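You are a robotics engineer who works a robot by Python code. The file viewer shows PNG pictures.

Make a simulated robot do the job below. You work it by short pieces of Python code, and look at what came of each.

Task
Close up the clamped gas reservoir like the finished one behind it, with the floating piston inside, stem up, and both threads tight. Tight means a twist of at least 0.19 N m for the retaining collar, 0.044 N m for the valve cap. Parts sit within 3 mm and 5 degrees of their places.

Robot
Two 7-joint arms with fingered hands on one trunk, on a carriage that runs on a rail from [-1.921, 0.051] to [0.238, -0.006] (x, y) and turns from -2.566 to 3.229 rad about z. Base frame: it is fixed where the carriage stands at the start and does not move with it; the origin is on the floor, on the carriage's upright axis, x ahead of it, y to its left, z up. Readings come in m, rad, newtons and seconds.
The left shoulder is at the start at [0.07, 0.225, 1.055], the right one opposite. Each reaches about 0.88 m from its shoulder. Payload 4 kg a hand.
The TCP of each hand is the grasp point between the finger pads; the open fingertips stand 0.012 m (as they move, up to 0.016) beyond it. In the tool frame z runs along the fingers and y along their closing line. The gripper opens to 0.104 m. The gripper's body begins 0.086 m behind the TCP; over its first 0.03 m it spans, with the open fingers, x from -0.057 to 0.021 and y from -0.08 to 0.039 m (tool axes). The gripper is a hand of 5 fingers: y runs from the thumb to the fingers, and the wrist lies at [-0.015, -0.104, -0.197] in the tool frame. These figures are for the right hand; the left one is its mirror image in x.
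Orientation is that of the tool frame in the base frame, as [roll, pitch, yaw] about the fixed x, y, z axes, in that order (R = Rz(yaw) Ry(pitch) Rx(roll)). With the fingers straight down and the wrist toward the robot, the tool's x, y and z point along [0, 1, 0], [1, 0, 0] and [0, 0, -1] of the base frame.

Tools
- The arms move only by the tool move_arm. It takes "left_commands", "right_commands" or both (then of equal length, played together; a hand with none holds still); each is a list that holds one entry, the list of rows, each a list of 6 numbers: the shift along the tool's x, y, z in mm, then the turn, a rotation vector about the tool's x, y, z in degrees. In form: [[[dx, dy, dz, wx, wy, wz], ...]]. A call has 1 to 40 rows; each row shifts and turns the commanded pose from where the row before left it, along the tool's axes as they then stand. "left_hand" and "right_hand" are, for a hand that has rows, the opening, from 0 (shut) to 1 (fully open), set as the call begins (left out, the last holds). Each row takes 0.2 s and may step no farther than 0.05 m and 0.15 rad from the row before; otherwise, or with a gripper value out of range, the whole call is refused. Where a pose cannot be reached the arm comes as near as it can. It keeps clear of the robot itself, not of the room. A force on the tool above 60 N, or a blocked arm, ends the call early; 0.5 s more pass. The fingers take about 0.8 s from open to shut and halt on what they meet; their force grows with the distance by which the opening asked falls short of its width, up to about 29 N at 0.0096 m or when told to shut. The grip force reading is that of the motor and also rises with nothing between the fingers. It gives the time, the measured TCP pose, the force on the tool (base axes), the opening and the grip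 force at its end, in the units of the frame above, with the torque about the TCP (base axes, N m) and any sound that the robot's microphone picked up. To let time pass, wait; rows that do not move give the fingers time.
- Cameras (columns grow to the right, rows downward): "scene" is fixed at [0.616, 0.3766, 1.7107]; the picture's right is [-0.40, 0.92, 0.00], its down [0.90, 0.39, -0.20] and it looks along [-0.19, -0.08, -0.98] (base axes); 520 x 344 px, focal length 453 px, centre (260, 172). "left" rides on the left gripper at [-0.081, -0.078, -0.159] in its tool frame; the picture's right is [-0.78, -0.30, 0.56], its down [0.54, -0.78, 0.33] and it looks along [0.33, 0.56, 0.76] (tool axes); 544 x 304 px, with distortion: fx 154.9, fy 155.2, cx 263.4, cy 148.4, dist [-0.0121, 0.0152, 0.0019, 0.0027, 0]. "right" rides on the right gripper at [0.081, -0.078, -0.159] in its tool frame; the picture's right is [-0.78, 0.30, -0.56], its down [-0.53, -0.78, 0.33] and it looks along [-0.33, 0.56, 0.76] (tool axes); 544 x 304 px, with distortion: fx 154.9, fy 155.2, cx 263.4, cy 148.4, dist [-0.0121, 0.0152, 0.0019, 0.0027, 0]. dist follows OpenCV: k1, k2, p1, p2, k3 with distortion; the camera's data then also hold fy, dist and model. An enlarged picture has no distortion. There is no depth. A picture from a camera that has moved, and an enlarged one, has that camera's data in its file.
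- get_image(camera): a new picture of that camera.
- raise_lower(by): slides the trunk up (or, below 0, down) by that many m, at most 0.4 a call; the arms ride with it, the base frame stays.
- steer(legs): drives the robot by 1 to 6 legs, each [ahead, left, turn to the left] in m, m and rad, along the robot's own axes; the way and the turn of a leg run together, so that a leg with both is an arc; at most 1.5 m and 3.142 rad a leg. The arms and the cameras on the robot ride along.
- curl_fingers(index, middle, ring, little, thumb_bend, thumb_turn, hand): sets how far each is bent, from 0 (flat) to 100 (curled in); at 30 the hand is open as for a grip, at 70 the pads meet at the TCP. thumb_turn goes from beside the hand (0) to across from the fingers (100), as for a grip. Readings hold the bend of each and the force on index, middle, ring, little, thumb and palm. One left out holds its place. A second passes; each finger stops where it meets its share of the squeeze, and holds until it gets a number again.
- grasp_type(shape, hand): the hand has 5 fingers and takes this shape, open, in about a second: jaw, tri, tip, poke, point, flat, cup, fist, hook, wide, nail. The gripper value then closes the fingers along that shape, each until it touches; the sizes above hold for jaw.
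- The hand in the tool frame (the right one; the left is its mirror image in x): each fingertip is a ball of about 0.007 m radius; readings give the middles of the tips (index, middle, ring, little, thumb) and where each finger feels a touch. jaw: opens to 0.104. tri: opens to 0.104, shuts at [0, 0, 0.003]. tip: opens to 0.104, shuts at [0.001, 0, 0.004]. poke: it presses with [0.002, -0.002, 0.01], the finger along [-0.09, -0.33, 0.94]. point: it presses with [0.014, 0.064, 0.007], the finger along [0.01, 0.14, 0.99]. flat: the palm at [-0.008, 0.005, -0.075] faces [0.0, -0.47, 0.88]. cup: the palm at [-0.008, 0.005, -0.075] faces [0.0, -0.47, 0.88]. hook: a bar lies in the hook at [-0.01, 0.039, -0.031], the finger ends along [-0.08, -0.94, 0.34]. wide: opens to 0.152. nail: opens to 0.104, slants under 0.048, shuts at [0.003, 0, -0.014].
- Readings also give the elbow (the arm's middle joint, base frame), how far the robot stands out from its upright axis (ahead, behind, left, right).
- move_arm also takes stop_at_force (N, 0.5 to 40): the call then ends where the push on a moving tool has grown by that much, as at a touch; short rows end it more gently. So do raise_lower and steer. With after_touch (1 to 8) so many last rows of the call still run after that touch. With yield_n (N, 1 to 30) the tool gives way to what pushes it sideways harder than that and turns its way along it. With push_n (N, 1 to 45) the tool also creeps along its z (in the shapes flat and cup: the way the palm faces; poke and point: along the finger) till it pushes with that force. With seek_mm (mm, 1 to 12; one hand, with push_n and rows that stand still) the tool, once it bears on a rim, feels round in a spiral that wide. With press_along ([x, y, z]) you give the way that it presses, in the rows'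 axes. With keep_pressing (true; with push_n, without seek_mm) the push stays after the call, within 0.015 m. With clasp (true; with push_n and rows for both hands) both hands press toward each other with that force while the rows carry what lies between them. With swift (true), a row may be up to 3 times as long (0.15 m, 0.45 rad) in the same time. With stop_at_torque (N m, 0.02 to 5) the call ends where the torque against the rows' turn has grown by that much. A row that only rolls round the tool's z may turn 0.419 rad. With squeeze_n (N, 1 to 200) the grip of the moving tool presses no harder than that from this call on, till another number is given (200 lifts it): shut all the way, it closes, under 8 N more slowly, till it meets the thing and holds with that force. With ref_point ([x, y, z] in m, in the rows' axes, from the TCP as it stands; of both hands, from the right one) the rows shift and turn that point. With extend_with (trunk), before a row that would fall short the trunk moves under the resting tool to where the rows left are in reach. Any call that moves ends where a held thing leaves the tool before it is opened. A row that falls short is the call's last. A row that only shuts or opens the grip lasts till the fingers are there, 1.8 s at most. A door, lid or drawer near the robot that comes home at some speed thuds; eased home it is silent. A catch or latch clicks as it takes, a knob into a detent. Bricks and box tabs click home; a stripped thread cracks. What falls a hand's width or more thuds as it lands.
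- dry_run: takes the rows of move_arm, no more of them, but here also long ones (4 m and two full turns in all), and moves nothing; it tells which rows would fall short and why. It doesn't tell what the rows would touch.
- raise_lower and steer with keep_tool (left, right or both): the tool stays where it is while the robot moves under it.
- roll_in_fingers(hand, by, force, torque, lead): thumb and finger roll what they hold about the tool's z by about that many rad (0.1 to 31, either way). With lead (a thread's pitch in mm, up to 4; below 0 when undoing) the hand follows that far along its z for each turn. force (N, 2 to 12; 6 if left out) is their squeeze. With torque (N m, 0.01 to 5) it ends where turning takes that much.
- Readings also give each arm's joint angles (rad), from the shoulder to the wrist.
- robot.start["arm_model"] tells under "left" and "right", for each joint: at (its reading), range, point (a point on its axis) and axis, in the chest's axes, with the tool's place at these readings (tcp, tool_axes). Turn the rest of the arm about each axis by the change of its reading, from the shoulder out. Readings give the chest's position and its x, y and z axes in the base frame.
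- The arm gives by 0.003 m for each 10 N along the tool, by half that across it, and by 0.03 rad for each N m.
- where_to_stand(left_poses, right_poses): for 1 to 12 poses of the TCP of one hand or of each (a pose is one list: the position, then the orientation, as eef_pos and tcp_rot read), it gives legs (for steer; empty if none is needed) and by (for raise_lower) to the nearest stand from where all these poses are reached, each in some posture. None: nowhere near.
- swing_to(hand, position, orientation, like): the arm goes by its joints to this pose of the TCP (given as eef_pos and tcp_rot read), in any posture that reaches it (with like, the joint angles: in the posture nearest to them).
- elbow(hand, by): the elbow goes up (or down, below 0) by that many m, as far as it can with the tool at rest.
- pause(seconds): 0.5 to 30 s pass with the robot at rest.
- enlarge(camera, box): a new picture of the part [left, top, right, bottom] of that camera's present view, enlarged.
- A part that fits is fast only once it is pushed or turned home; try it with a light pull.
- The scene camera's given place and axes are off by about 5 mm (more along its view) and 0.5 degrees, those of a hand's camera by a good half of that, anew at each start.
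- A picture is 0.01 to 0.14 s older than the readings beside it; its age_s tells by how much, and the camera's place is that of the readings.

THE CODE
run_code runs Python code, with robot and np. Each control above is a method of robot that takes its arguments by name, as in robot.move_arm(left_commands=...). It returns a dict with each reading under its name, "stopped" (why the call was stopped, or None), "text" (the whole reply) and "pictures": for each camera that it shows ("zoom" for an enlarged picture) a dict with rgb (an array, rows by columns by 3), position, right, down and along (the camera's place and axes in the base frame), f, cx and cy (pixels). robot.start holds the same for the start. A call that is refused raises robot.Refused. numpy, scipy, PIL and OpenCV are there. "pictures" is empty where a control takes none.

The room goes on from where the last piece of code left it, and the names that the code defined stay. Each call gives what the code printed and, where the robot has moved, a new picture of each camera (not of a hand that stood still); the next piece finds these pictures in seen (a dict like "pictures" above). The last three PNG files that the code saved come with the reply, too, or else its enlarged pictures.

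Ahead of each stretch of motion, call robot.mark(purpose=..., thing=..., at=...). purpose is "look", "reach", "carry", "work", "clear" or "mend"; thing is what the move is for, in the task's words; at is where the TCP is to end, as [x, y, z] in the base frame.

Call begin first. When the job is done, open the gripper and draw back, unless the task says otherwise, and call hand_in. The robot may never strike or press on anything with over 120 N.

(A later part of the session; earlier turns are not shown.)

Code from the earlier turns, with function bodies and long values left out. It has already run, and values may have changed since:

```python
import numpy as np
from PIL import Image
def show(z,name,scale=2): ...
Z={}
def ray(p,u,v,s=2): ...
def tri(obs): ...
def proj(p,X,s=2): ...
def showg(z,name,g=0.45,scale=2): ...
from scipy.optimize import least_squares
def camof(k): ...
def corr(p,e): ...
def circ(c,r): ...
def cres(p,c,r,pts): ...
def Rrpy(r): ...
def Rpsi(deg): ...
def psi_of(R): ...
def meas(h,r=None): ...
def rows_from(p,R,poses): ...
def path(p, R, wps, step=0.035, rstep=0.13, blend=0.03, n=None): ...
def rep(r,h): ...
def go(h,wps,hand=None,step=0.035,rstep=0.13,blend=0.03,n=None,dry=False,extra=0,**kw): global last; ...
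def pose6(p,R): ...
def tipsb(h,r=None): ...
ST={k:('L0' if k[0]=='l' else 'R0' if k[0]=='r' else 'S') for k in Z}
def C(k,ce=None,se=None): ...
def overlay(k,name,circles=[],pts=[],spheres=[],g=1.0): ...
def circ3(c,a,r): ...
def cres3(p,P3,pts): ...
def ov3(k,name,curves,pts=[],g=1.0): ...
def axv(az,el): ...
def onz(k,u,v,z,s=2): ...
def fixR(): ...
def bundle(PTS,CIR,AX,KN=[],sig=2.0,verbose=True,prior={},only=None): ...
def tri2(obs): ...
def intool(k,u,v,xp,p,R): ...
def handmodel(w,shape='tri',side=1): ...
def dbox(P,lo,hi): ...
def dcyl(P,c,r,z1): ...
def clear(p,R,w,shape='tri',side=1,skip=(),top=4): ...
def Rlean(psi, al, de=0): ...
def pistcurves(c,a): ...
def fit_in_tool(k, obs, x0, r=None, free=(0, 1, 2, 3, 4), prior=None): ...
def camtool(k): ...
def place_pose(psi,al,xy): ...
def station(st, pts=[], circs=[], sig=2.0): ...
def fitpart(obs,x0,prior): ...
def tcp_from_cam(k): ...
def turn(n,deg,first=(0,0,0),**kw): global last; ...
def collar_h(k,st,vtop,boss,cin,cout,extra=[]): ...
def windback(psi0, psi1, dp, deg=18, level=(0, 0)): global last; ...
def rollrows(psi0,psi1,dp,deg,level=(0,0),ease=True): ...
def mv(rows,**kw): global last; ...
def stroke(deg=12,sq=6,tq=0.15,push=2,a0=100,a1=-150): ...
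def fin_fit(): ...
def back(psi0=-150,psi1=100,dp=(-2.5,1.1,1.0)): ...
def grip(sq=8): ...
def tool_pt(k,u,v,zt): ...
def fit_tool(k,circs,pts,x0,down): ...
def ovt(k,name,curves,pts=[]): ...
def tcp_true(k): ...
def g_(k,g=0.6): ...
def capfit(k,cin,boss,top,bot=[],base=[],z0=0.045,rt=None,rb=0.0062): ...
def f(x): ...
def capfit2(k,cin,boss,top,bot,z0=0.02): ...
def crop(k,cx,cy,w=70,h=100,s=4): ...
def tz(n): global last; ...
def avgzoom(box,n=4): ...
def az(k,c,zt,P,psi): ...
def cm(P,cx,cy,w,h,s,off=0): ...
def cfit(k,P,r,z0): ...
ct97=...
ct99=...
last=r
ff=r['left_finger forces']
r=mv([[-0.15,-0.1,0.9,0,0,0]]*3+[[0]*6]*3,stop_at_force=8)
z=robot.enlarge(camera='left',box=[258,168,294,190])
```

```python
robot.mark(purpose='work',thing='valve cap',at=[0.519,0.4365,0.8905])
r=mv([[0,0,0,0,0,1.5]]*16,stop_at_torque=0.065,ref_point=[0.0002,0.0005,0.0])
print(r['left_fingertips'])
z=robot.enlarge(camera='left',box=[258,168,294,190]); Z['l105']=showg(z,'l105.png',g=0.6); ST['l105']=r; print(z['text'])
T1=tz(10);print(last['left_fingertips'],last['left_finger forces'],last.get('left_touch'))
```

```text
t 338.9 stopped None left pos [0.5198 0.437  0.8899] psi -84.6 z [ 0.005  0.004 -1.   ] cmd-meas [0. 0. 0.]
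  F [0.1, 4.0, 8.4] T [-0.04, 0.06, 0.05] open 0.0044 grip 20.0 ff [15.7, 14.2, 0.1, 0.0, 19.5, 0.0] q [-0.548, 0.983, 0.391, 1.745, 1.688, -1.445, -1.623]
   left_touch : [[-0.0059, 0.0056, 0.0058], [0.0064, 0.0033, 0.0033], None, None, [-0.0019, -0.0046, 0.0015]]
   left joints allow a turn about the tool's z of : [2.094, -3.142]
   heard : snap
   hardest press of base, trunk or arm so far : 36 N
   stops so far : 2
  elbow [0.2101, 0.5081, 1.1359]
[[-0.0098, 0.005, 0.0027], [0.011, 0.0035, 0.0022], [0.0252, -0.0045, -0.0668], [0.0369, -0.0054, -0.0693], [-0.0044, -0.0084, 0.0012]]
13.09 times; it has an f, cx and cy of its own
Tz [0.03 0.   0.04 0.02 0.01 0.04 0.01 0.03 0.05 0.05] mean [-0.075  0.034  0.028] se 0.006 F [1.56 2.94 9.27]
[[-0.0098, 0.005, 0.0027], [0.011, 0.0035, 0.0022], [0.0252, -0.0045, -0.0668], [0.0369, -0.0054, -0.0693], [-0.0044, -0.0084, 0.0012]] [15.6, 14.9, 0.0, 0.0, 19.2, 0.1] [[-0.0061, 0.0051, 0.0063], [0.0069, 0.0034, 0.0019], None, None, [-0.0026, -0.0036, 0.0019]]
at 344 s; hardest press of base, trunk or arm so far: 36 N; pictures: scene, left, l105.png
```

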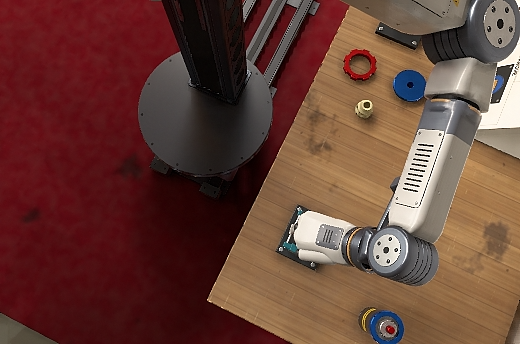

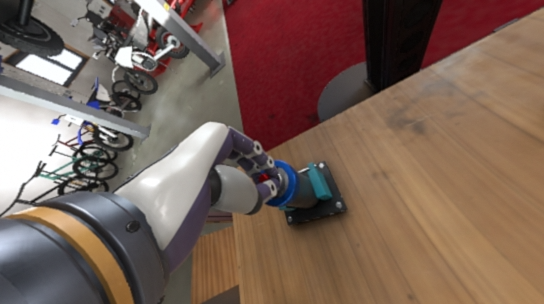

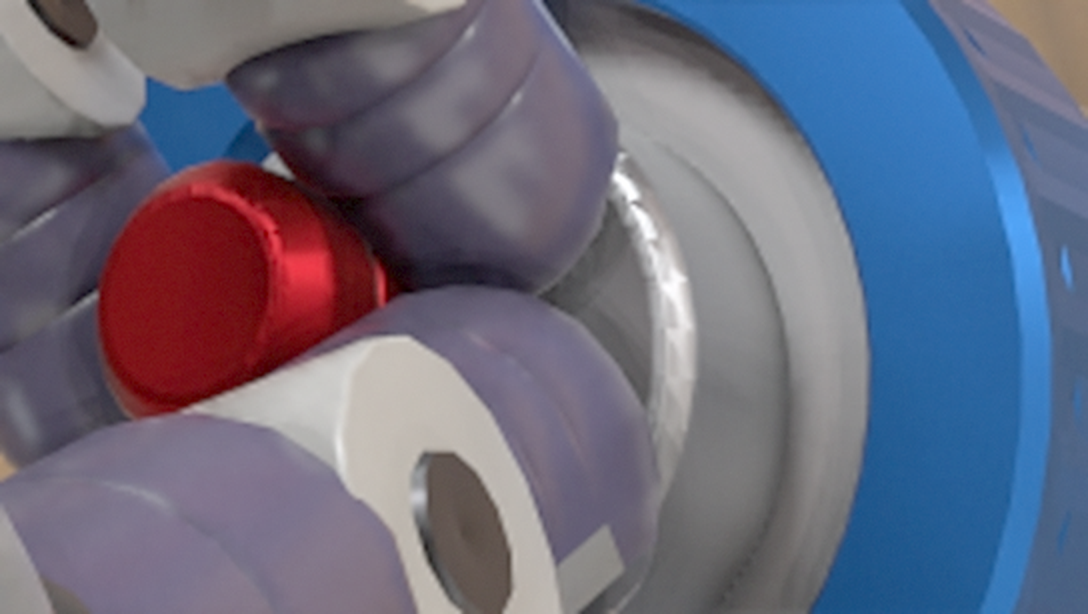

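```python
r=mv([[0]*6]*4,squeeze_n=13)
print(r['left_fingertips'])
z=robot.enlarge(camera='left',box=[258,168,294,190]); Z['l106']=showg(z,'l106.png',g=0.6); ST['l106']=r
T1=tz(10);print(last['left_fingertips'],last['left_finger forces'],last.get('left_touch'))
```

```text
t 344.8 stopped None left pos [0.5189 0.436  0.8898] psi -84.6 z [ 0.006  0.003 -1.   ] cmd-meas [0. 0. 0.]
  F [1.7, 0.9, 9.0] T [-0.06, 0.01, 0.03] open 0.0045 grip 13.6 ff [16.2, 14.7, 0.0, 0.0, 14.6, 0.1] q [-0.546, 0.983, 0.389, 1.747, 1.688, -1.445, -1.621]
   left_mean force : [1.45, 1.89, 9.1]
   left_touch : [[-0.006, 0.0053, 0.0062], [0.0062, 0.0025, 0.0032], None, None, [-0.0026, -0.0052, 0.0017]]
   right_mean force : [-0.07, 0.09, 0.05]
   left joints allow a turn about the tool's z of : [2.094, -3.142]
   hardest press of base, trunk or arm so far : 36 N
   stops so far : 2
  elbow [0.2101, 0.5081, 1.1359]
[[-0.0096, 0.0062, 0.0028], [0.0099, 0.0057, 0.0029], [0.0252, -0.0045, -0.0668], [0.0369, -0.0054, -0.0693], [-0.0045, -0.009, 0.0019]]
Tz [ 0.03 -0.01  0.04 -0.04  0.02  0.    0.    0.   -0.04 -0.03] mean [-0.024  0.025 -0.003] se 0.009 F [0.68 1.48 9.47]
[[-0.0083, 0.0057, 0.0028], [0.0099, 0.0057, 0.0029], [0.0252, -0.0045, -0.0668], [0.0369, -0.0054, -0.0693], [-0.0045, -0.009, 0.0019]] [15.2, 16.1, 0.1, 0.0, 12.6, 0.0] [[-0.0048, 0.0056, 0.0063], [0.0072, 0.0043, 0.0028], None, None, [-0.0035, -0.0054, 0.0031]]
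at 350 s; hardest press of base, trunk or arm so far: 36 N; pictures: scene, l106.png
```

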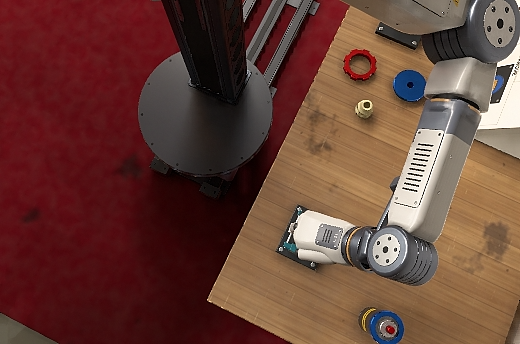

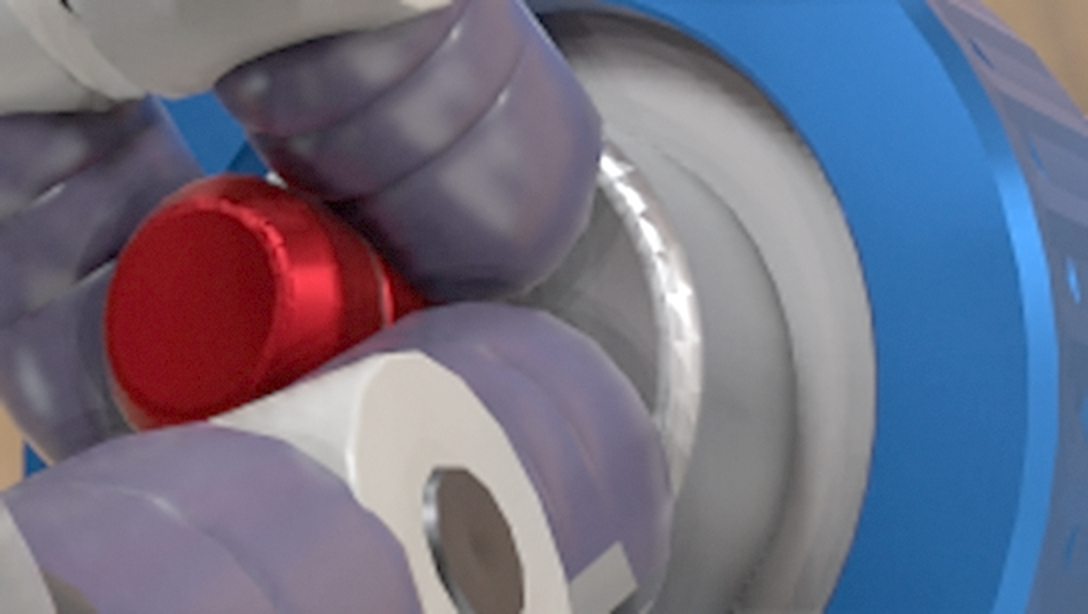

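```python
TL=[]
def tz(n):
    global last
    T=[];F=[]
    for i in range(n):
        q=robot.pause(seconds=0.5);last=q;T.append(q['left_wrist_torque']);F.append(q['left_mean force']);TL.append((q['clock'],q['left_wrist_torque'],q['right_wrist_torque']))
        if q.get('heard'): print('heard',q['heard'])
    T=np.array(T);F=np.array(F);print('Tz',T[:,2],'mean',T.mean(0).round(3),'se',(T[:,2].std(ddof=1)/np.sqrt(n)).round(3),'F',F.mean(0).round(2))
    print('  right Tz',[t[2][2] for t in TL[-n:]]);print('  ',last['left_fingertips'],last['left_finger forces'],last.get('left_touch'));return T
r=mv([[0.1,-0.2,-1.1,0,0,0]]*3+[[0]*6]*2)
z=robot.enlarge(camera='left',box=[258,168,294,190]); Z['l107']=showg(z,'l107.png',g=0.6); ST['l107']=r
T1=tz(8)
```

```text
t 351.1 stopped None left pos [0.5187 0.4362 0.8901] psi -84.7 z [ 0.005  0.004 -1.   ] cmd-meas [0. 0. 0.]
  F [-0.1, -0.1, 5.2] T [0.0, -0.03, -0.03] open 0.0045 grip 13.1 ff [12.2, 15.1, 0.0, 0.0, 11.7, 0.0] q [-0.546, 0.984, 0.389, 1.749, 1.688, -1.447, -1.62]
   left_mean force : [0.41, 0.55, 4.44]
   left_touch : [[-0.0048, 0.0052, 0.0046], [0.0074, 0.0046, 0.0031], None, None, [-0.0027, -0.0048, 0.002]]
   right_mean force : [0.18, -0.19, 0.02]
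   left joints allow a turn about the tool's z of : [2.094, -3.316]
   hardest press of base, trunk or arm so far : 36 N
   stops so far : 2
  elbow [0.2096, 0.505, 1.1362]
Tz [-0.04 -0.01 -0.04  0.01 -0.03 -0.01  0.02  0.  ] mean [-0.039  0.028 -0.012] se 0.008 F [0.86 0.58 4.94]
  right Tz [0.01, -0.02, 0.01, 0.0, -0.01, 0.03, 0.05, 0.0]
   [[-0.0084, 0.0066, 0.0041], [0.0099, 0.0057, 0.0029], [0.0252, -0.0045, -0.0668], [0.0369, -0.0054, -0.0693], [-0.0045, -0.009, 0.0019]] [14.4, 13.7, 0.0, 0.0, 11.1, 0.1] [[-0.005, 0.006, 0.007], [0.006, 0.004, 0.0028], None, None, [-0.0023, -0.0042, 0.0023]]
at 355 s; hardest press of base, trunk or arm so far: 36 N; pictures: scene, l107.png
```

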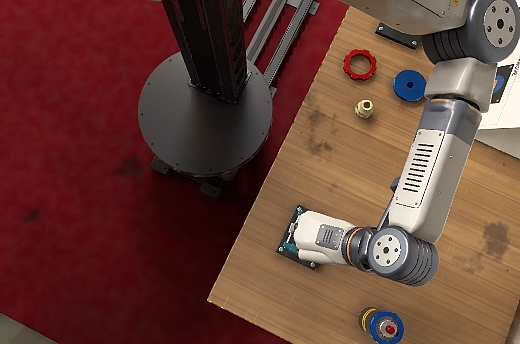

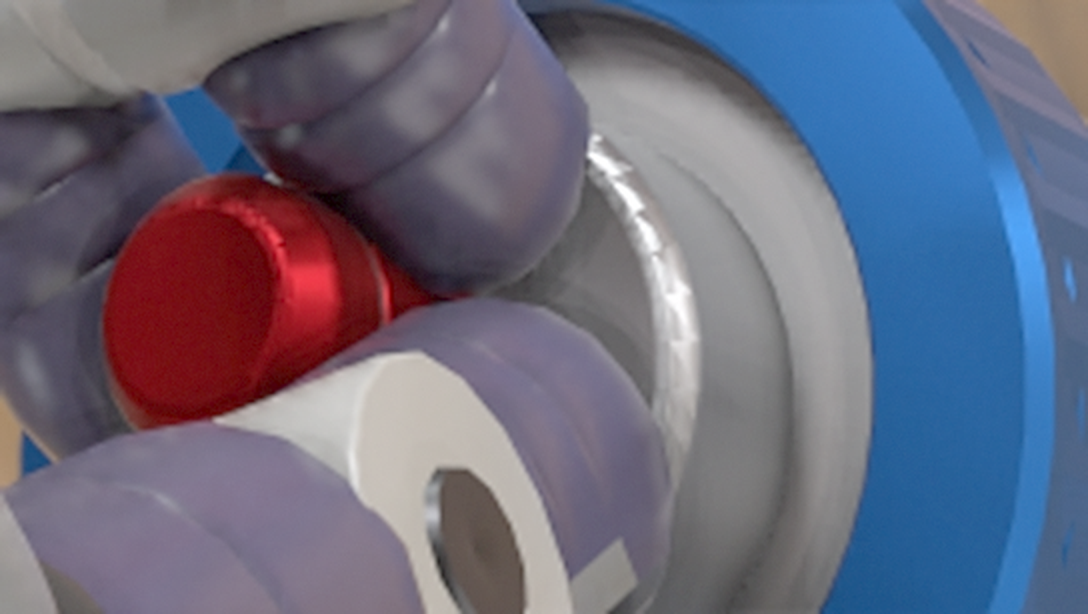

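```python
Z['l108']=avgzoom([258,168,294,190],6)
tops={'l101':(243,317),'l104':(202,308),'l105':(186,297),'l108':(190,319)}
Image.fromarray(np.hstack([crop(k,c[0]+80,c[1]-40,w=100,h=130,s=4) for k,c in tops.items()])).save('cmp.png')
Image.fromarray(np.hstack([crop(k,c[0]+450,c[1]-30,w=100,h=220,s=4) for k,c in tops.items()])).save('cmp2.png')
```

```text
at 355 s; hardest press of base, trunk or arm so far: 36 N; pictures: cmp.png, cmp2.png
```

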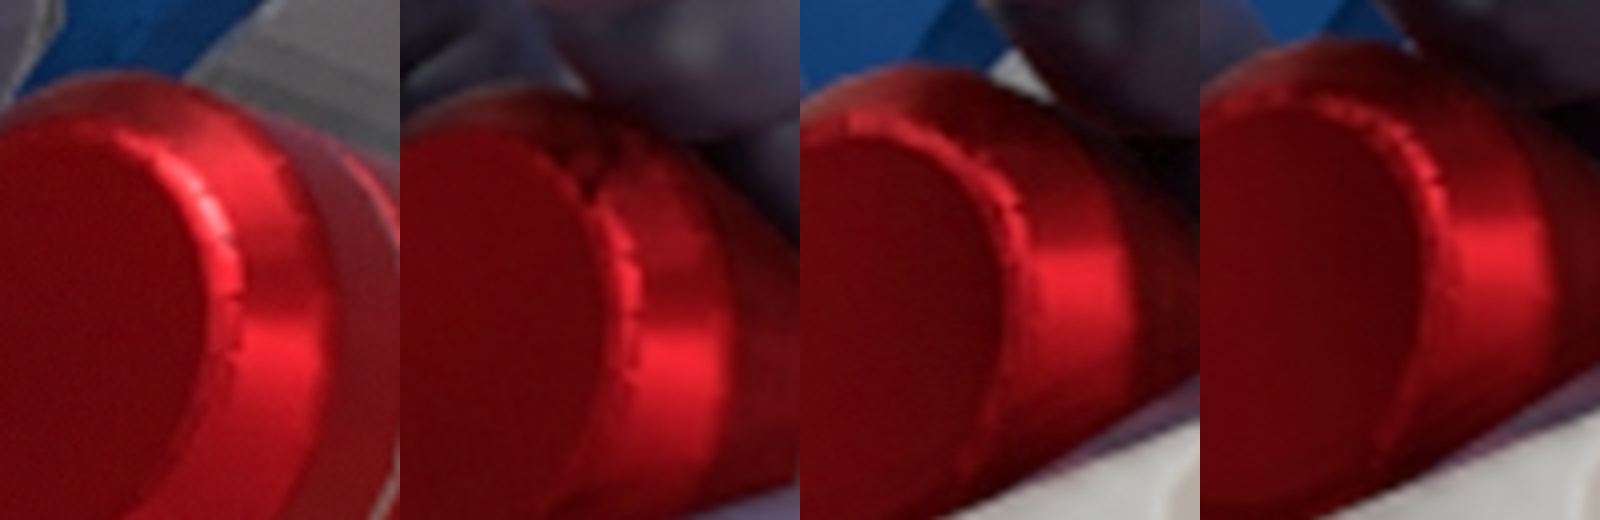

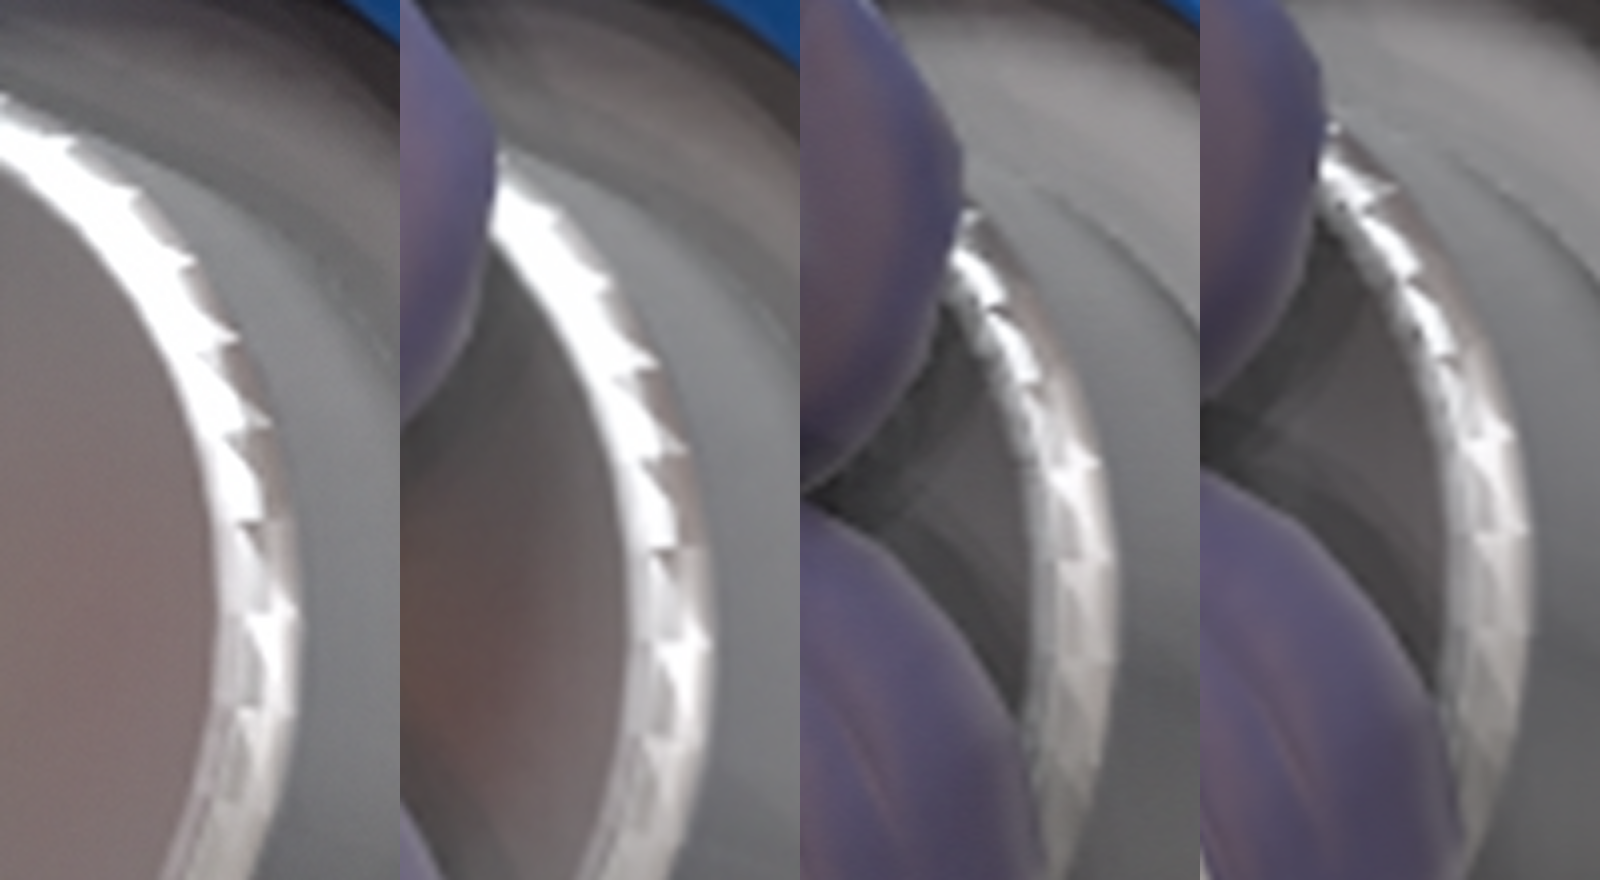

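```python
from scipy.ndimage import map_coordinates, gaussian_filter
def edgefit(k,c,z_,r_,a0,a1,ch,sign,w=14,free_r=False):
    cam=camtool(k);img=gaussian_filter(ch(Z[k]['rgb'].astype(float)),0.8);c=np.array(c[:2],float)
    for it in range(3):
        P=[]
        for a in np.radians(np.arange(a0,a1,3)):
            e=np.array([np.cos(a),np.sin(a)]);p0=proj(cam,[*(c+r_*e),z_]);p1=proj(cam,[*(c+(r_+1e-4)*e),z_]);d=(p1-p0)/np.linalg.norm(p1-p0)
            t=np.arange(-w,w+.1,0.5);Q=p0+np.outer(t,d)
            if Q.min()<4 or Q[:,0].max()>1083 or Q[:,1].max()>609: continue
            v=map_coordinates(img,[Q[:,1]/2-0.5,Q[:,0]/2-0.5],order=1);g=sign*np.gradient(v);i=g.argmax();P.append(Q[i])
        s=least_squares(lambda x:cres(cam,[x[0],x[1],z_],x[2] if free_r else r_,P),[*c,r_],x_scale=.001,loss='soft_l1');c=s.x[:2]
        if free_r: r_=s.x[2]
        w=max(6,w*0.6)
    return c,r_,np.median(np.abs(s.fun)),P
blue=lambda a:a[...,2]-a[...,0]
red=lambda a:a[...,0]-a[...,1]
OUT={}
for k,tcpz,c0 in [('l97',0.8928,ct97),('l99',0.8926,ct99),('l101',0.8934,[0.0002,-0.0012]),('l104',0.8905,[0.001,-0.0015]),('l105',0.8899,[0.001,-0.001]),('l108',0.8901,[0.001,-0.002])]:
    zc=tcpz-0.8767-0.003+0.008
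    c,r_,m,P=edgefit(k,c0,zc,0.0209,110,250,blue,+1,w=40);OUT[k]=(c,zc)
    print(k,(c*1e3).round(2),round(m,2))
```

```text
l97 [-0.5 -4.8] 0.54
l99 [ 1.59 -5.54] 0.27
l101 [-1.05 -2.81] 0.42
l104 [ 0.03 -3.07] 0.31
l105 [-0.34 -2.  ] 0.56
l108 [-0.59 -2.48] 0.71
at 355 s; hardest press of base, trunk or arm so far: 36 N; pictures: none, as the robot has not moved
```

```python
def azm(k,zt,P,psi,mod,c=None):
    c=OUT[k][0] if c is None else c;o=[]
    for u,v in P:
        X=tool_pt(k,u,v,zt);d=X[:2]-c[:2];o.append(((np.degrees(np.arctan2(d[1],d[0]))-psi)%360,np.hypot(*d)*1e3))
    o=np.array(o);print(k,'az',o[:,0].round(1),'mod',(o[:,0]%mod).round(1),'r',o[:,1].round(1))
psis={'l97':-20.3,'l99':-60.6,'l101':-60.6,'l104':-60.7,'l105':-84.6,'l108':-84.7}
BT={'l97':cm([(181,247),(220,305),(250,370),(270,435),(280,507),(279,580)],690,330,130,280,3),'l99':cm([(446,203),(502,234),(548,279),(590,328),(623,389),(645,453)],660,330,130,280,3,390)}
CT={'l97':cm([(283,285),(280,348),(243,462)],336,312,130,130,4),'l99':cm([(780,232),(780,350)],304,358,130,130,4,520)}
raw={'l101':[(76,140),(138,192),(194,260),(240,337),(270,423),(297,610),(293,715)],'l104':[(560,215),(612,282),(658,362),(686,447),(711,640),(700,740)],'l105':[(1098,465),(1115,565),(1115,660)],'l108':[(1395,188),(1513,435),(1530,530),(1530,630)]}
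rawc={'l101':[(205,190),(228,238),(240,292),(238,352)],'l104':[(598,200),(632,258),(640,312),(636,372)],'l105':[(1018,205)],'l108':[(1410,135),(1440,182),(1455,235)]}
for i,(k,c) in enumerate(tops.items()):
    BT[k]=cm(raw[k],c[0]+450,c[1]-30,100,220,4,400*i);CT[k]=cm(rawc[k],c[0]+80,c[1]-40,100,130,4,400*i)
for k in psis: azm(k,OUT[k][1]-0.008+0.001,BT[k],psis[k],9)
for k in psis:
    zt=OUT[k][1]-0.008-0.0195
    c,r_,m,P=edgefit(k,OUT[k][0],zt+0.0017,0.0066,-10,120,red,-1,w=25);print('   ',(c*1e3).round(2),round(m,2))
    azm(k,zt+0.0003,CT[k],psis[k],15,c)
```

```text
l97 az [184.6 193.8 202.9 211.2 219.9 228.4] mod [4.6 4.8 4.9 4.2 3.9 3.4] r [15.1 15.1 15.2 15.2 15.2 15.2]
l99 az [203.1 212.3 221.3 230.  238.9 247.3] mod [5.1 5.3 5.3 5.  4.9 4.3] r [14.9 15.  15.  15.1 15.1 15.1]
l101 az [211.5 220.2 229.3 238.3 247.1 264.6 273.9] mod [4.5 4.2 4.3 4.3 4.1 3.6 3.9] r [14.8 14.8 14.9 14.9 14.9 14.9 15. ]
l104 az [222.6 231.  239.7 247.9 265.  273.5] mod [6.6 6.  5.7 4.9 4.  3.5] r [15.4 15.4 15.5 15.5 15.5 15.4]
l105 az [275.8 285.  293.3] mod [5.8 6.  5.3] r [15.1 15.2 15.2]
l108 az [249.3 275.9 284.6 293.3] mod [6.3 5.9 5.6 5.3] r [15.  15.2 15.3 15.3]
    [-1.42 -5.48] 0.52
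l97 az [208.9 225.6 258.4] mod [13.9  0.6  3.4] r [4.8 4.6 4.6]
    [ 0.86 -6.18] 0.45
l99 az [238.9 271.3] mod [13.9  1.3] r [4.8 4.5]
    [-1.64 -3.57] 0.82
l101 az [220.8 236.4 252.2 268.8] mod [10.8 11.4 12.2 13.8] r [4.9 4.7 4.7 4.6]
    [-1.34 -4.  ] 1.94
l104 az [216.3 236.9 252.5 269.7] mod [ 6.3 11.9 12.5 14.7] r [4.7 4.6 4.5 4.3]
    [-1.09 -2.79] 1.08
l105 az [253.2] mod [13.2] r [4.8]
    [-1.57 -3.44] 1.47
l108 az [237.3 254.  269.9] mod [12.3 14.  14.9] r [4.9 4.7 4.6]
at 355 s; hardest press of base, trunk or arm so far: 36 N; pictures: none, as the robot has not moved
```

```python
for k in ['l79','l82','l90','l94','l96','l97','l98','l100','l101','l102','l103','l104','l105','l106','l107']:
    v=ST[k];print(k,v['left_shape'],v['left_bend'],'open',v['left_opening'],'grip',v['left_grasp_force'],v['left_finger forces'],[np.round(np.array(v['left_fingertips'][i])*1e3,1).tolist() for i in (0,1,4)])
print([k for k in robot.start.keys()])
print(robot.start['text'][:3000])
```

```text
Traceback (most recent call last):
  File "code133", line 2, in <module>
    v=ST[k];print(k,v['left_shape'],v['left_bend'],'open',v['left_opening'],'grip',v['left_grasp_force'],v['left_finger forces'],[np.round(np.array(v['left_fingertips'][i])*1e3,1).tolist() for i in (0,1,4)])
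                    ~^^^^^^^^^^^^^^
TypeError: string indices must be integers, not 'str'
at 355 s; hardest press of base, trunk or arm so far: 36 N; pictures: none, as the robot has not moved
```

```python
for k in ['l85','l88','l90','l94','l96','l97','l98','l100','l101','l102','l103','l104','l105','l106','l107']:
    v=ST[k];print(k,v['left_shape'],v['left_bend'],'open',v['left_opening'],'grip',v['left_grasp_force'],v['left_finger forces'],[np.round(np.array(v['left_fingertips'][i])*1e3,1).tolist() for i in (0,1,4)])
print([k for k in robot.start.keys()])
print(robot.start['text'][:2500])
```

```text
l85 tri [59.0, 60.0, 95.0, 96.0, 59.0, 100.0] open 0.0264 grip 0.1 [0.0, 0.0, 0.0, 0.1, 0.0, 0.1] [[-9.3, 19.0, 3.8], [7.9, 20.5, 4.2], [0.0, -21.7, 2.5]]
l88 tip [63.0, 93.0, 95.0, 97.0, 58.0, 100.0] open 0.0242 grip 0.0 [0.0, 0.1, 0.0, 0.1, 0.1, 0.0] [[-0.6, 14.8, 3.6], [9.1, -3.8, -47.1], [0.0, -21.9, 2.8]]
l90 tip [67.0, 97.0, 99.0, 100.0, 65.0, 100.0] open 0.0158 grip 6.0 [2.3, 0.0, 0.0, 0.1, 4.2, 0.0] [[-1.0, 12.2, 2.8], [8.2, -2.6, -53.5], [0.1, -12.9, 1.7]]
l94 tip [67.0, 96.0, 98.0, 99.0, 64.0, 100.0] open 0.0146 grip 2.3 [6.4, 0.0, 0.1, 0.0, 2.3, 0.0] [[-0.9, 11.9, 3.6], [8.6, -3.1, -52.3], [0.3, -13.9, 3.0]]
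l96 tip [66.0, 96.0, 98.0, 99.0, 65.0, 100.0] open 0.0068 grip 5.6 [6.3, 0.0, 0.0, 0.0, 5.3, 0.0] [[-1.3, 10.0, 4.9], [8.6, -2.5, -53.0], [0.5, -13.8, 2.9]]
l97 tip [63.0, 92.0, 94.0, 95.0, 62.0, 100.0] open 0.0173 grip 0.2 [0.0, 0.0, 0.0, 0.1, 0.0, 0.0] [[-0.7, 14.3, 4.4], [7.1, -1.0, -44.6], [-0.4, -18.2, 3.6]]
l98 tip [68.0, 100.0, 100.0, 100.0, 66.0, 100.0] open 0.0058 grip 12.3 [10.6, 0.0, 0.0, 0.1, 12.5, 0.1] [[-0.7, 8.1, 3.7], [7.5, -2.3, -58.8], [-1.7, -13.6, 3.4]]
l100 tip [61.0, 93.0, 96.0, 96.0, 63.0, 100.0] open 0.0172 grip 0.2 [0.1, 0.1, 0.0, 0.1, 0.0, 0.0] [[-0.3, 16.5, 3.7], [9.9, -3.4, -47.0], [-0.2, -17.0, 3.7]]
l101 tri [61.0, 62.0, 95.0, 96.0, 61.0, 100.0] open 0.0224 grip 0.0 [0.0, 0.1, 0.0, 0.0, 0.1, 0.0] [[-8.1, 18.1, 3.7], [9.4, 16.7, 3.9], [0.0, -18.9, 3.1]]
l102 tri [70.0, 69.0, 100.0, 100.0, 67.0, 100.0] open 0.0049 grip 20.2 [7.2, 9.3, 0.0, 0.0, 13.9, 0.0] [[-8.6, 5.9, 3.9], [8.6, 7.6, 4.4], [-0.3, -10.3, 2.4]]
l103 tri [71.0, 69.0, 100.0, 100.0, 67.0, 100.0] open 0.0026 grip 20.0 [10.7, 14.9, 0.0, 0.0, 18.8, 0.0] [[-7.6, 4.7, 3.6], [8.0, 9.5, 3.3], [0.4, -11.0, 2.8]]
l104 tri [70.0, 69.0, 100.0, 100.0, 67.0, 100.0] open 0.0031 grip 20.4 [10.3, 17.2, 0.1, 0.0, 19.8, 0.0] [[-8.6, 5.2, 3.0], [8.0, 9.5, 3.3], [-0.2, -9.9, 2.1]]
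l105 tri [71.0, 71.0, 100.0, 100.0, 67.0, 99.0] open 0.0044 grip 20.0 [15.7, 14.2, 0.1, 0.0, 19.5, 0.0] [[-9.8, 5.0, 2.7], [11.0, 3.5, 2.2], [-4.4, -8.4, 1.2]]
l106 tri [71.0, 71.0, 100.0, 100.0, 68.0, 99.0] open 0.0045 grip 13.6 [16.2, 14.7, 0.0, 0.0, 14.6, 0.1] [[-9.6, 6.2, 2.8], [9.9, 5.7, 2.9], [-4.5, -9.0, 1.9]]
l107 tri [70.0, 71.0, 100.0, 100.0, 68.0, 99.0] open 0.0045 grip 13.1 [12.2, 15.1, 0.0, 0.0, 11.7, 0.0] [[-9.1, 7.2, 2.9], [9.9, 5.7, 2.9], [-4.5, -9.0, 1.9]]
['stopped', 'text', 'clock', 'left_eef_pos', 'left_tcp_rot', 'left_ft_force', 'left_wrist_torque', 'left_opening', 'left_grasp_force', 'left_shape', 'left_bend', 'left_finger forces', 'left_fingertips', 'left_joint angles', 'left_elbow', 'right_eef_pos', 'right_tcp_rot', 'right_ft_force', 'right_wrist_torque', 'right_opening', 'right_grasp_force', 'right_shape', 'right_bend', 'right_finger forces', 'right_fingertips', 'right_joint angles', 'right_elbow', 'trunk travel left (down, up)', 'robot x, y, heading', 'stands out', 'chest position', 'chest axes', 'pictures', 'arm_model']
clock: 0.0
left_eef_pos: [0.4096, 0.4327, 1.0593]
left_tcp_rot: [-3.141, -0.001, 1.569]
left_ft_force: [-0.2, -0.1, 1.2]
left_wrist_torque: [0.03, 0.01, 0.01]
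left_opening: 0.1038
left_grasp_force: 0.1
left_shape: jaw
left_bend: [30.0, 30.0, 30.0, 30.0, 30.0, 97.0]
left_finger forces: [0.0, 0.1, 0.0, 0.0, 0.0, 0.0]
left_fingertips: [[-0.0063, 0.0587, 0.0026], [0.0102, 0.0592, 0.0039], [0.0281, 0.0597, 0.0003], [0.0425, 0.0567, -0.0192], [0.0004, -0.0592, 0.0019]]
left_joint angles: [0.106, 1.529, 0.627, 2.035, 1.578, -1.665, 0.442]
left_elbow: [0.0862, 0.5668, 1.0528]
right_eef_pos: [0.5123, 0.0948, 1.0693]
right_tcp_rot: [-3.14, 0.0, 1.573]
right_ft_force: [0.3, 0.1, 0.2]
right_wrist_torque: [-0.02, -0.04, 0.01]
right_opening: 0.1034
right_grasp_force: 0.1
right_shape: jaw
right_bend: [30.0, 30.0, 30.0, 30.0, 30.0, 97.0]
right_finger forces: [0.0, 0.0, 0.1, 0.1, 0.0, 0.0]
right_fingertips: [[0.0058, 0.0579, 0.0035], [-0.0115, 0.0586, 0.0048], [-0.028, 0.0597, 0.0002], [-0.0424, 0.0566, -0.0193], [-0.0003, -0.0588, 0.0024]]
right_joint angles: [1.695, -0.028, -1.054, 1.541, 0.972, -2.011, 1.29]
right_elbow: [0.4041, -0.198, 1.1077]
trunk travel left (down, up): [-0.55, 0.39]
robot x, y, heading: [0.0007, 0.0007, -0.003]
stands out: [0.588, 2.144, 0.631, 0.288]
chest position: [-0.0005, 0.0008, 1.0541]
chest axes: [[1.0, 0.0, 0.0], [0.0, 1.0, 0.0], [0.0, 0.0, 1.0]]
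at 355 s; hardest press of base, trunk or arm so far: 36 N; pictures: none, as the robot has not moved
```

```python
robot.mark(purpose='mend',thing='valve cap',at=[0.519,0.436,0.917])
r=mv([[0]*6]*3,squeeze_n=3)
r=mv([[0]*6,[0]*6,[0,0,-6,0,0,0],[0,0,-13,0,0,0],[0,0,-9,0,0,0]],left_hand=0.25)
print(r['left_fingertips'])
z=robot.enlarge(camera='left',box=[268,174,304,196]); Z['l109']=showg(z,'l109.png',g=0.6); ST['l109']=r
```

```text
t 356.1 stopped None left pos [0.52   0.4365 0.8902] psi -84.6 z [ 0.005  0.003 -1.   ] cmd-meas [0. 0. 0.]
  F [1.2, -0.7, 4.5] T [0.02, -0.02, 0.01] open 0.0046 grip 2.9 ff [6.4, 7.3, 0.1, 0.0, 2.8, 0.0] q [-0.548, 0.983, 0.391, 1.749, 1.688, -1.447, -1.62]
   left_mean force : [1.29, -0.08, 4.2]
   left_touch : [[-0.0048, 0.0058, 0.0066], [0.005, 0.0046, 0.0042], None, None, [-0.0023, -0.0055, 0.0032]]
   right_mean force : [-0.01, -0.28, 0.2]
   left joints allow a turn about the tool's z of : [2.094, -3.316]
   hardest press of base, trunk or arm so far : 36 N
   stops so far : 2
  elbow [0.2096, 0.505, 1.1362]
t 358.7 stopped None left pos [0.5172 0.4366 0.917 ] psi -84.6 z [ 0.006  0.003 -1.   ] cmd-meas [0. 0. 0.]
  F [-0.3, 0.2, -0.4] T [0.01, -0.01, -0.02] open 0.0258 grip 0.0 ff [0.0, 0.0, 0.0, 0.0, 0.0, 0.0] q [-0.592, 0.993, 0.48, 1.808, 1.71, -1.487, -1.573]
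   left joints allow a turn about the tool's z of : [2.094, -3.665]
   hardest press of base, trunk or arm so far : 36 N
   stops so far : 2
  elbow [0.2036, 0.5067, 1.1436]
[[-0.0089, 0.0198, 0.0039], [0.0095, 0.0206, 0.0042], [0.0251, -0.007, -0.0551], [0.0365, -0.0083, -0.0618], [0.0001, -0.021, 0.0035]]
at 359 s; hardest press of base, trunk or arm so far: 36 N; pictures: scene, left, l109.png
```

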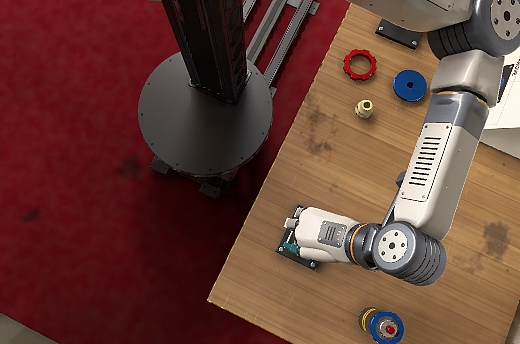

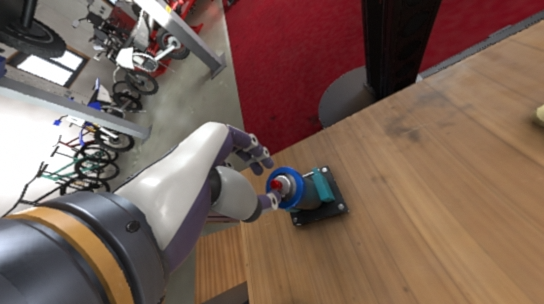

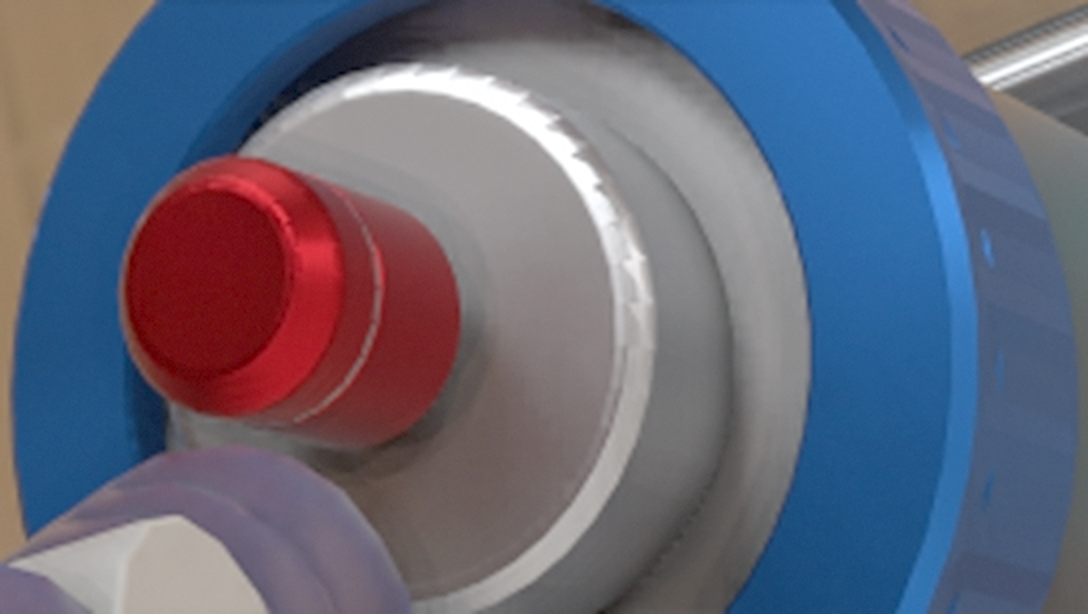

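```python
robot.mark(purpose='reach',thing='valve cap',at=[0.5205,0.4355,0.8935])
r=robot.grasp_type(shape='tip',hand='left');last=r;print(r['left_ft_force'],r.get('heard'))
r=mv([[1,0.5,3,0,0,0],[1.2,0.5,7,0,0,0],[0.8,0.4,7,0,0,0],[0,0,4.3,0,0,0],[0,0,2,0,0,0]],left_hand=0.2)
print(r['left_fingertips'])
z=robot.enlarge(camera='left',box=[258,168,294,190]); Z['l110']=showg(z,'l110.png',g=0.6); ST['l110']=r
```

```text
[0.6, -0.5, 0.3] None
t 361.2 stopped None left pos [0.521  0.4359 0.8945] psi -84.6 z [ 0.005  0.003 -1.   ] cmd-meas [0. 0. 0.]
  F [0.6, 0.9, -0.6] T [0.02, 0.01, -0.01] open 0.0219 grip 0.0 ff [0.1, 0.0, 0.0, 0.0, 0.0, 0.0] q [-0.546, 0.986, 0.398, 1.758, 1.688, -1.454, -1.609]
   left joints allow a turn about the tool's z of : [2.094, -3.491]
   hardest press of base, trunk or arm so far : 36 N
   stops so far : 2
  elbow [0.2083, 0.5075, 1.1351]
[[0.0004, 0.0163, 0.0046], [0.0089, -0.0039, -0.0466], [0.0251, -0.007, -0.0551], [0.0362, -0.0079, -0.0619], [-0.0005, -0.0186, 0.0033]]
at 361 s; hardest press of base, trunk or arm so far: 36 N; pictures: scene, left, l110.png
```

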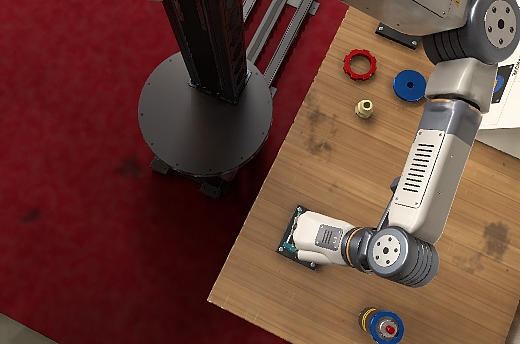

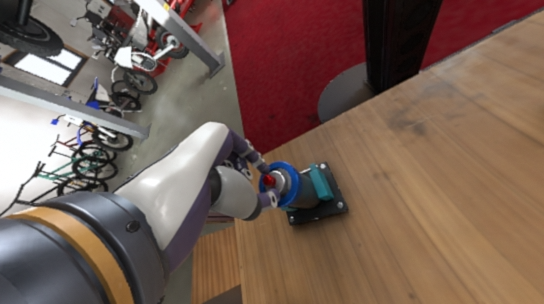

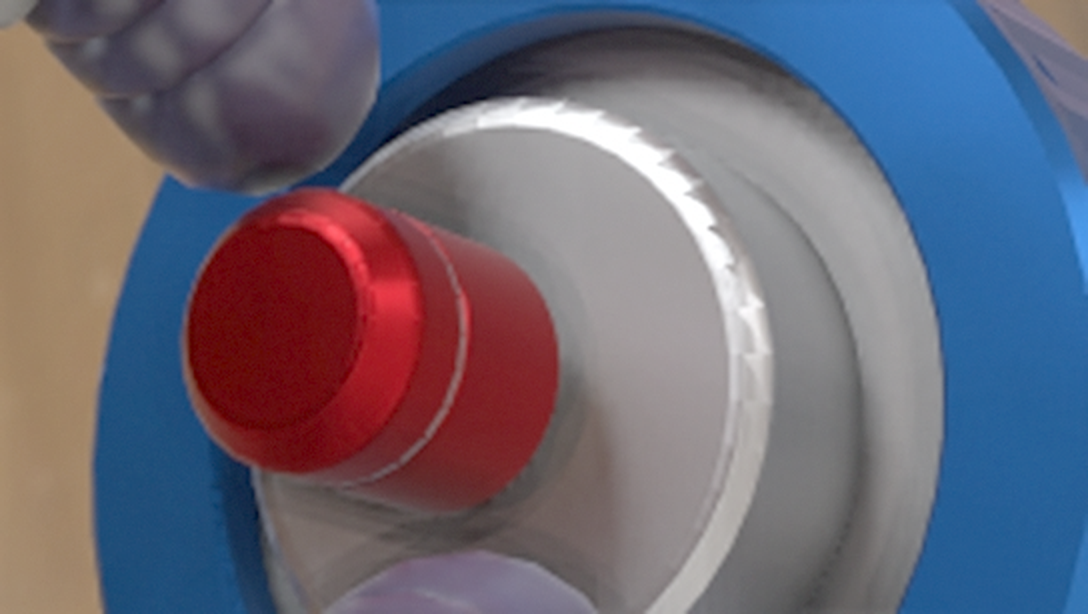

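```python
robot.mark(purpose='work',thing='valve cap',at=[0.5208,0.4352,0.8937])
r=mv([[-0.3,0.8,0.8,0,0,0]]+[[0]*6]*5,left_hand=0.05,squeeze_n=24)
print(r['left_fingertips'])
z=robot.enlarge(camera='left',box=[258,168,294,190]); Z['l111']=showg(z,'l111.png',g=0.6); ST['l111']=r
```

```text
t 362.9 stopped None left pos [0.5208 0.4356 0.8927] psi -84.7 z [ 0.005  0.003 -1.   ] cmd-meas [0. 0. 0.]
  F [0.5, -1.2, -0.6] T [0.0, -0.02, -0.02] open 0.0083 grip 11.8 ff [12.1, 0.0, 0.0, 0.0, 11.6, 0.0] q [-0.541, 0.984, 0.389, 1.754, 1.686, -1.449, -1.611]
   left_mean force : [-0.34, -1.04, 0.07]
   left_touch : [[-0.002, 0.0058, 0.0039], None, None, None, [-0.0013, -0.0077, 0.0014]]
   right_mean force : [-0.11, -0.03, 0.14]
   left joints allow a turn about the tool's z of : [2.094, -3.316]
   hardest press of base, trunk or arm so far : 36 N
   stops so far : 2
  elbow [0.2082, 0.5062, 1.1358]
[[-0.0012, 0.0101, 0.0046], [0.009, -0.0029, -0.0572], [0.0238, -0.0061, -0.0636], [0.0362, -0.0055, -0.0703], [-0.0001, -0.0128, 0.0031]]
at 363 s; hardest press of base, trunk or arm so far: 36 N; pictures: scene, left, l111.png
```

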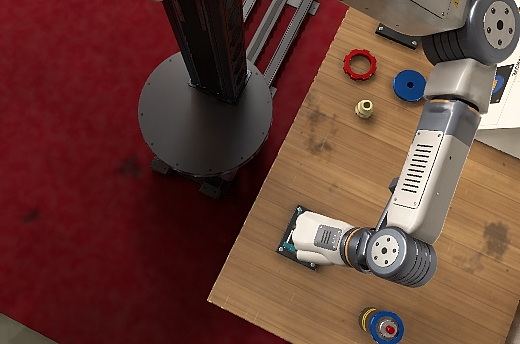

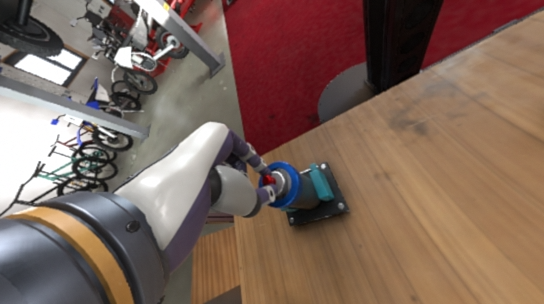

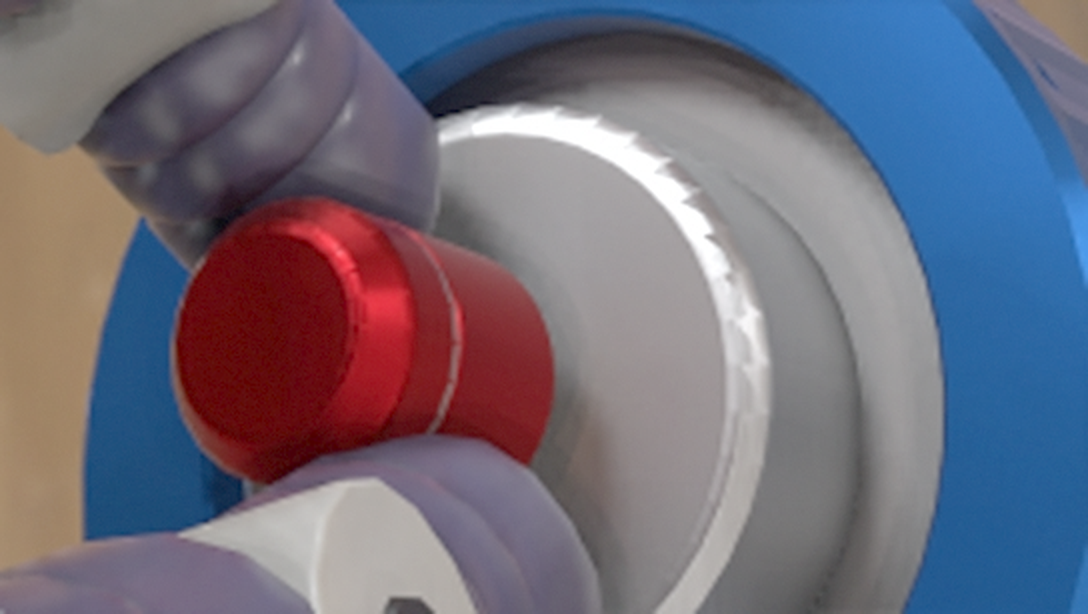

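```python
r=mv([[0]*6]*4,left_hand=0.0,squeeze_n=19)
print(r['left_fingertips'])
ff=r['left_finger forces']
if min(ff[0],ff[4])>11 and not r.get('heard') and np.hypot(*r['left_mean force'][:2])<3:
    r=mv([[0,0,0,0,0,1.5]]*10,stop_at_torque=0.06,ref_point=[-0.0013,0.0025,0.0])
    print(r['left_fingertips'])
    T1=tz(10)
z=robot.enlarge(camera='left',box=[258,168,294,190]); Z['l112']=showg(z,'l112.png',g=0.6); ST['l112']=r
```

```text
t 364.0 stopped None left pos [0.5206 0.4356 0.8932] psi -84.6 z [ 0.005  0.003 -1.   ] cmd-meas [0. 0. 0.]
  F [0.8, -0.8, 0.3] T [-0.01, -0.02, -0.01] open 0.0061 grip 8.2 ff [8.3, 0.0, 0.0, 0.1, 8.0, 0.0] q [-0.541, 0.984, 0.389, 1.754, 1.686, -1.45, -1.609]
   left_mean force : [0.7, -1.08, -0.19]
   left_touch : [[-0.0026, 0.0065, 0.0039], None, None, None, [-0.0013, -0.0073, 0.0036]]
   right_mean force : [0.12, -0.1, -0.08]
   left joints allow a turn about the tool's z of : [2.094, -3.316]
   hardest press of base, trunk or arm so far : 36 N
   stops so far : 2
  elbow [0.2082, 0.5062, 1.1358]
[[-0.0012, 0.0101, 0.0046], [0.0082, -0.0015, -0.059], [0.0255, -0.0038, -0.0647], [0.0369, -0.0056, -0.0714], [-0.0001, -0.0128, 0.0031]]
at 364 s; hardest press of base, trunk or arm so far: 36 N; pictures: scene, l112.png
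```

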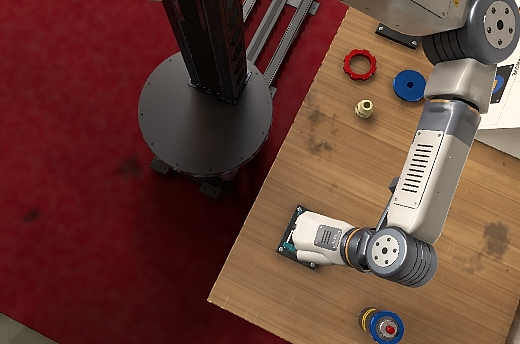

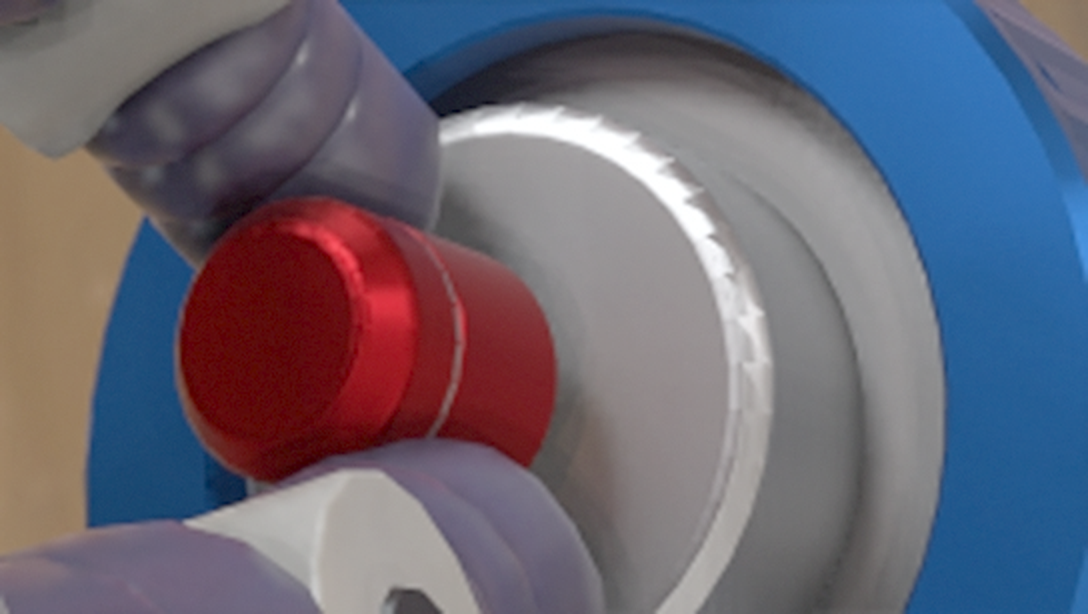

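```python
for i in range(3):
    q=robot.pause(seconds=1.0);last=q;print(q['clock'],q['left_grasp_force'],q['left_finger forces'],q['left_mean force'],q['left_wrist_torque'],q['left_fingertips'][0],q['left_fingertips'][4],q.get('heard'))
    if min(q['left_finger forces'][0],q['left_finger forces'][4])>17: break
```

```text
365.0 8.4 [8.5, 0.0, 0.1, 0.0, 7.9, 0.0] [0.63, -0.8, 0.06] [-0.02, -0.01, 0.03] [-0.0012, 0.0101, 0.0046] [-0.0001, -0.0128, 0.0031] None
366.0 8.5 [8.4, 0.0, 0.0, 0.0, 8.0, 0.0] [0.75, -0.62, -0.06] [-0.02, 0.01, -0.01] [-0.0012, 0.0101, 0.0046] [-0.0001, -0.0128, 0.0031] None
367.0 8.6 [8.4, 0.0, 0.0, 0.0, 8.0, 0.0] [0.56, -0.85, -0.03] [-0.01, -0.02, 0.0] [-0.0012, 0.0101, 0.0046] [-0.0001, -0.0128, 0.0031] None
at 367 s; hardest press of base, trunk or arm so far: 36 N; pictures: scene
```

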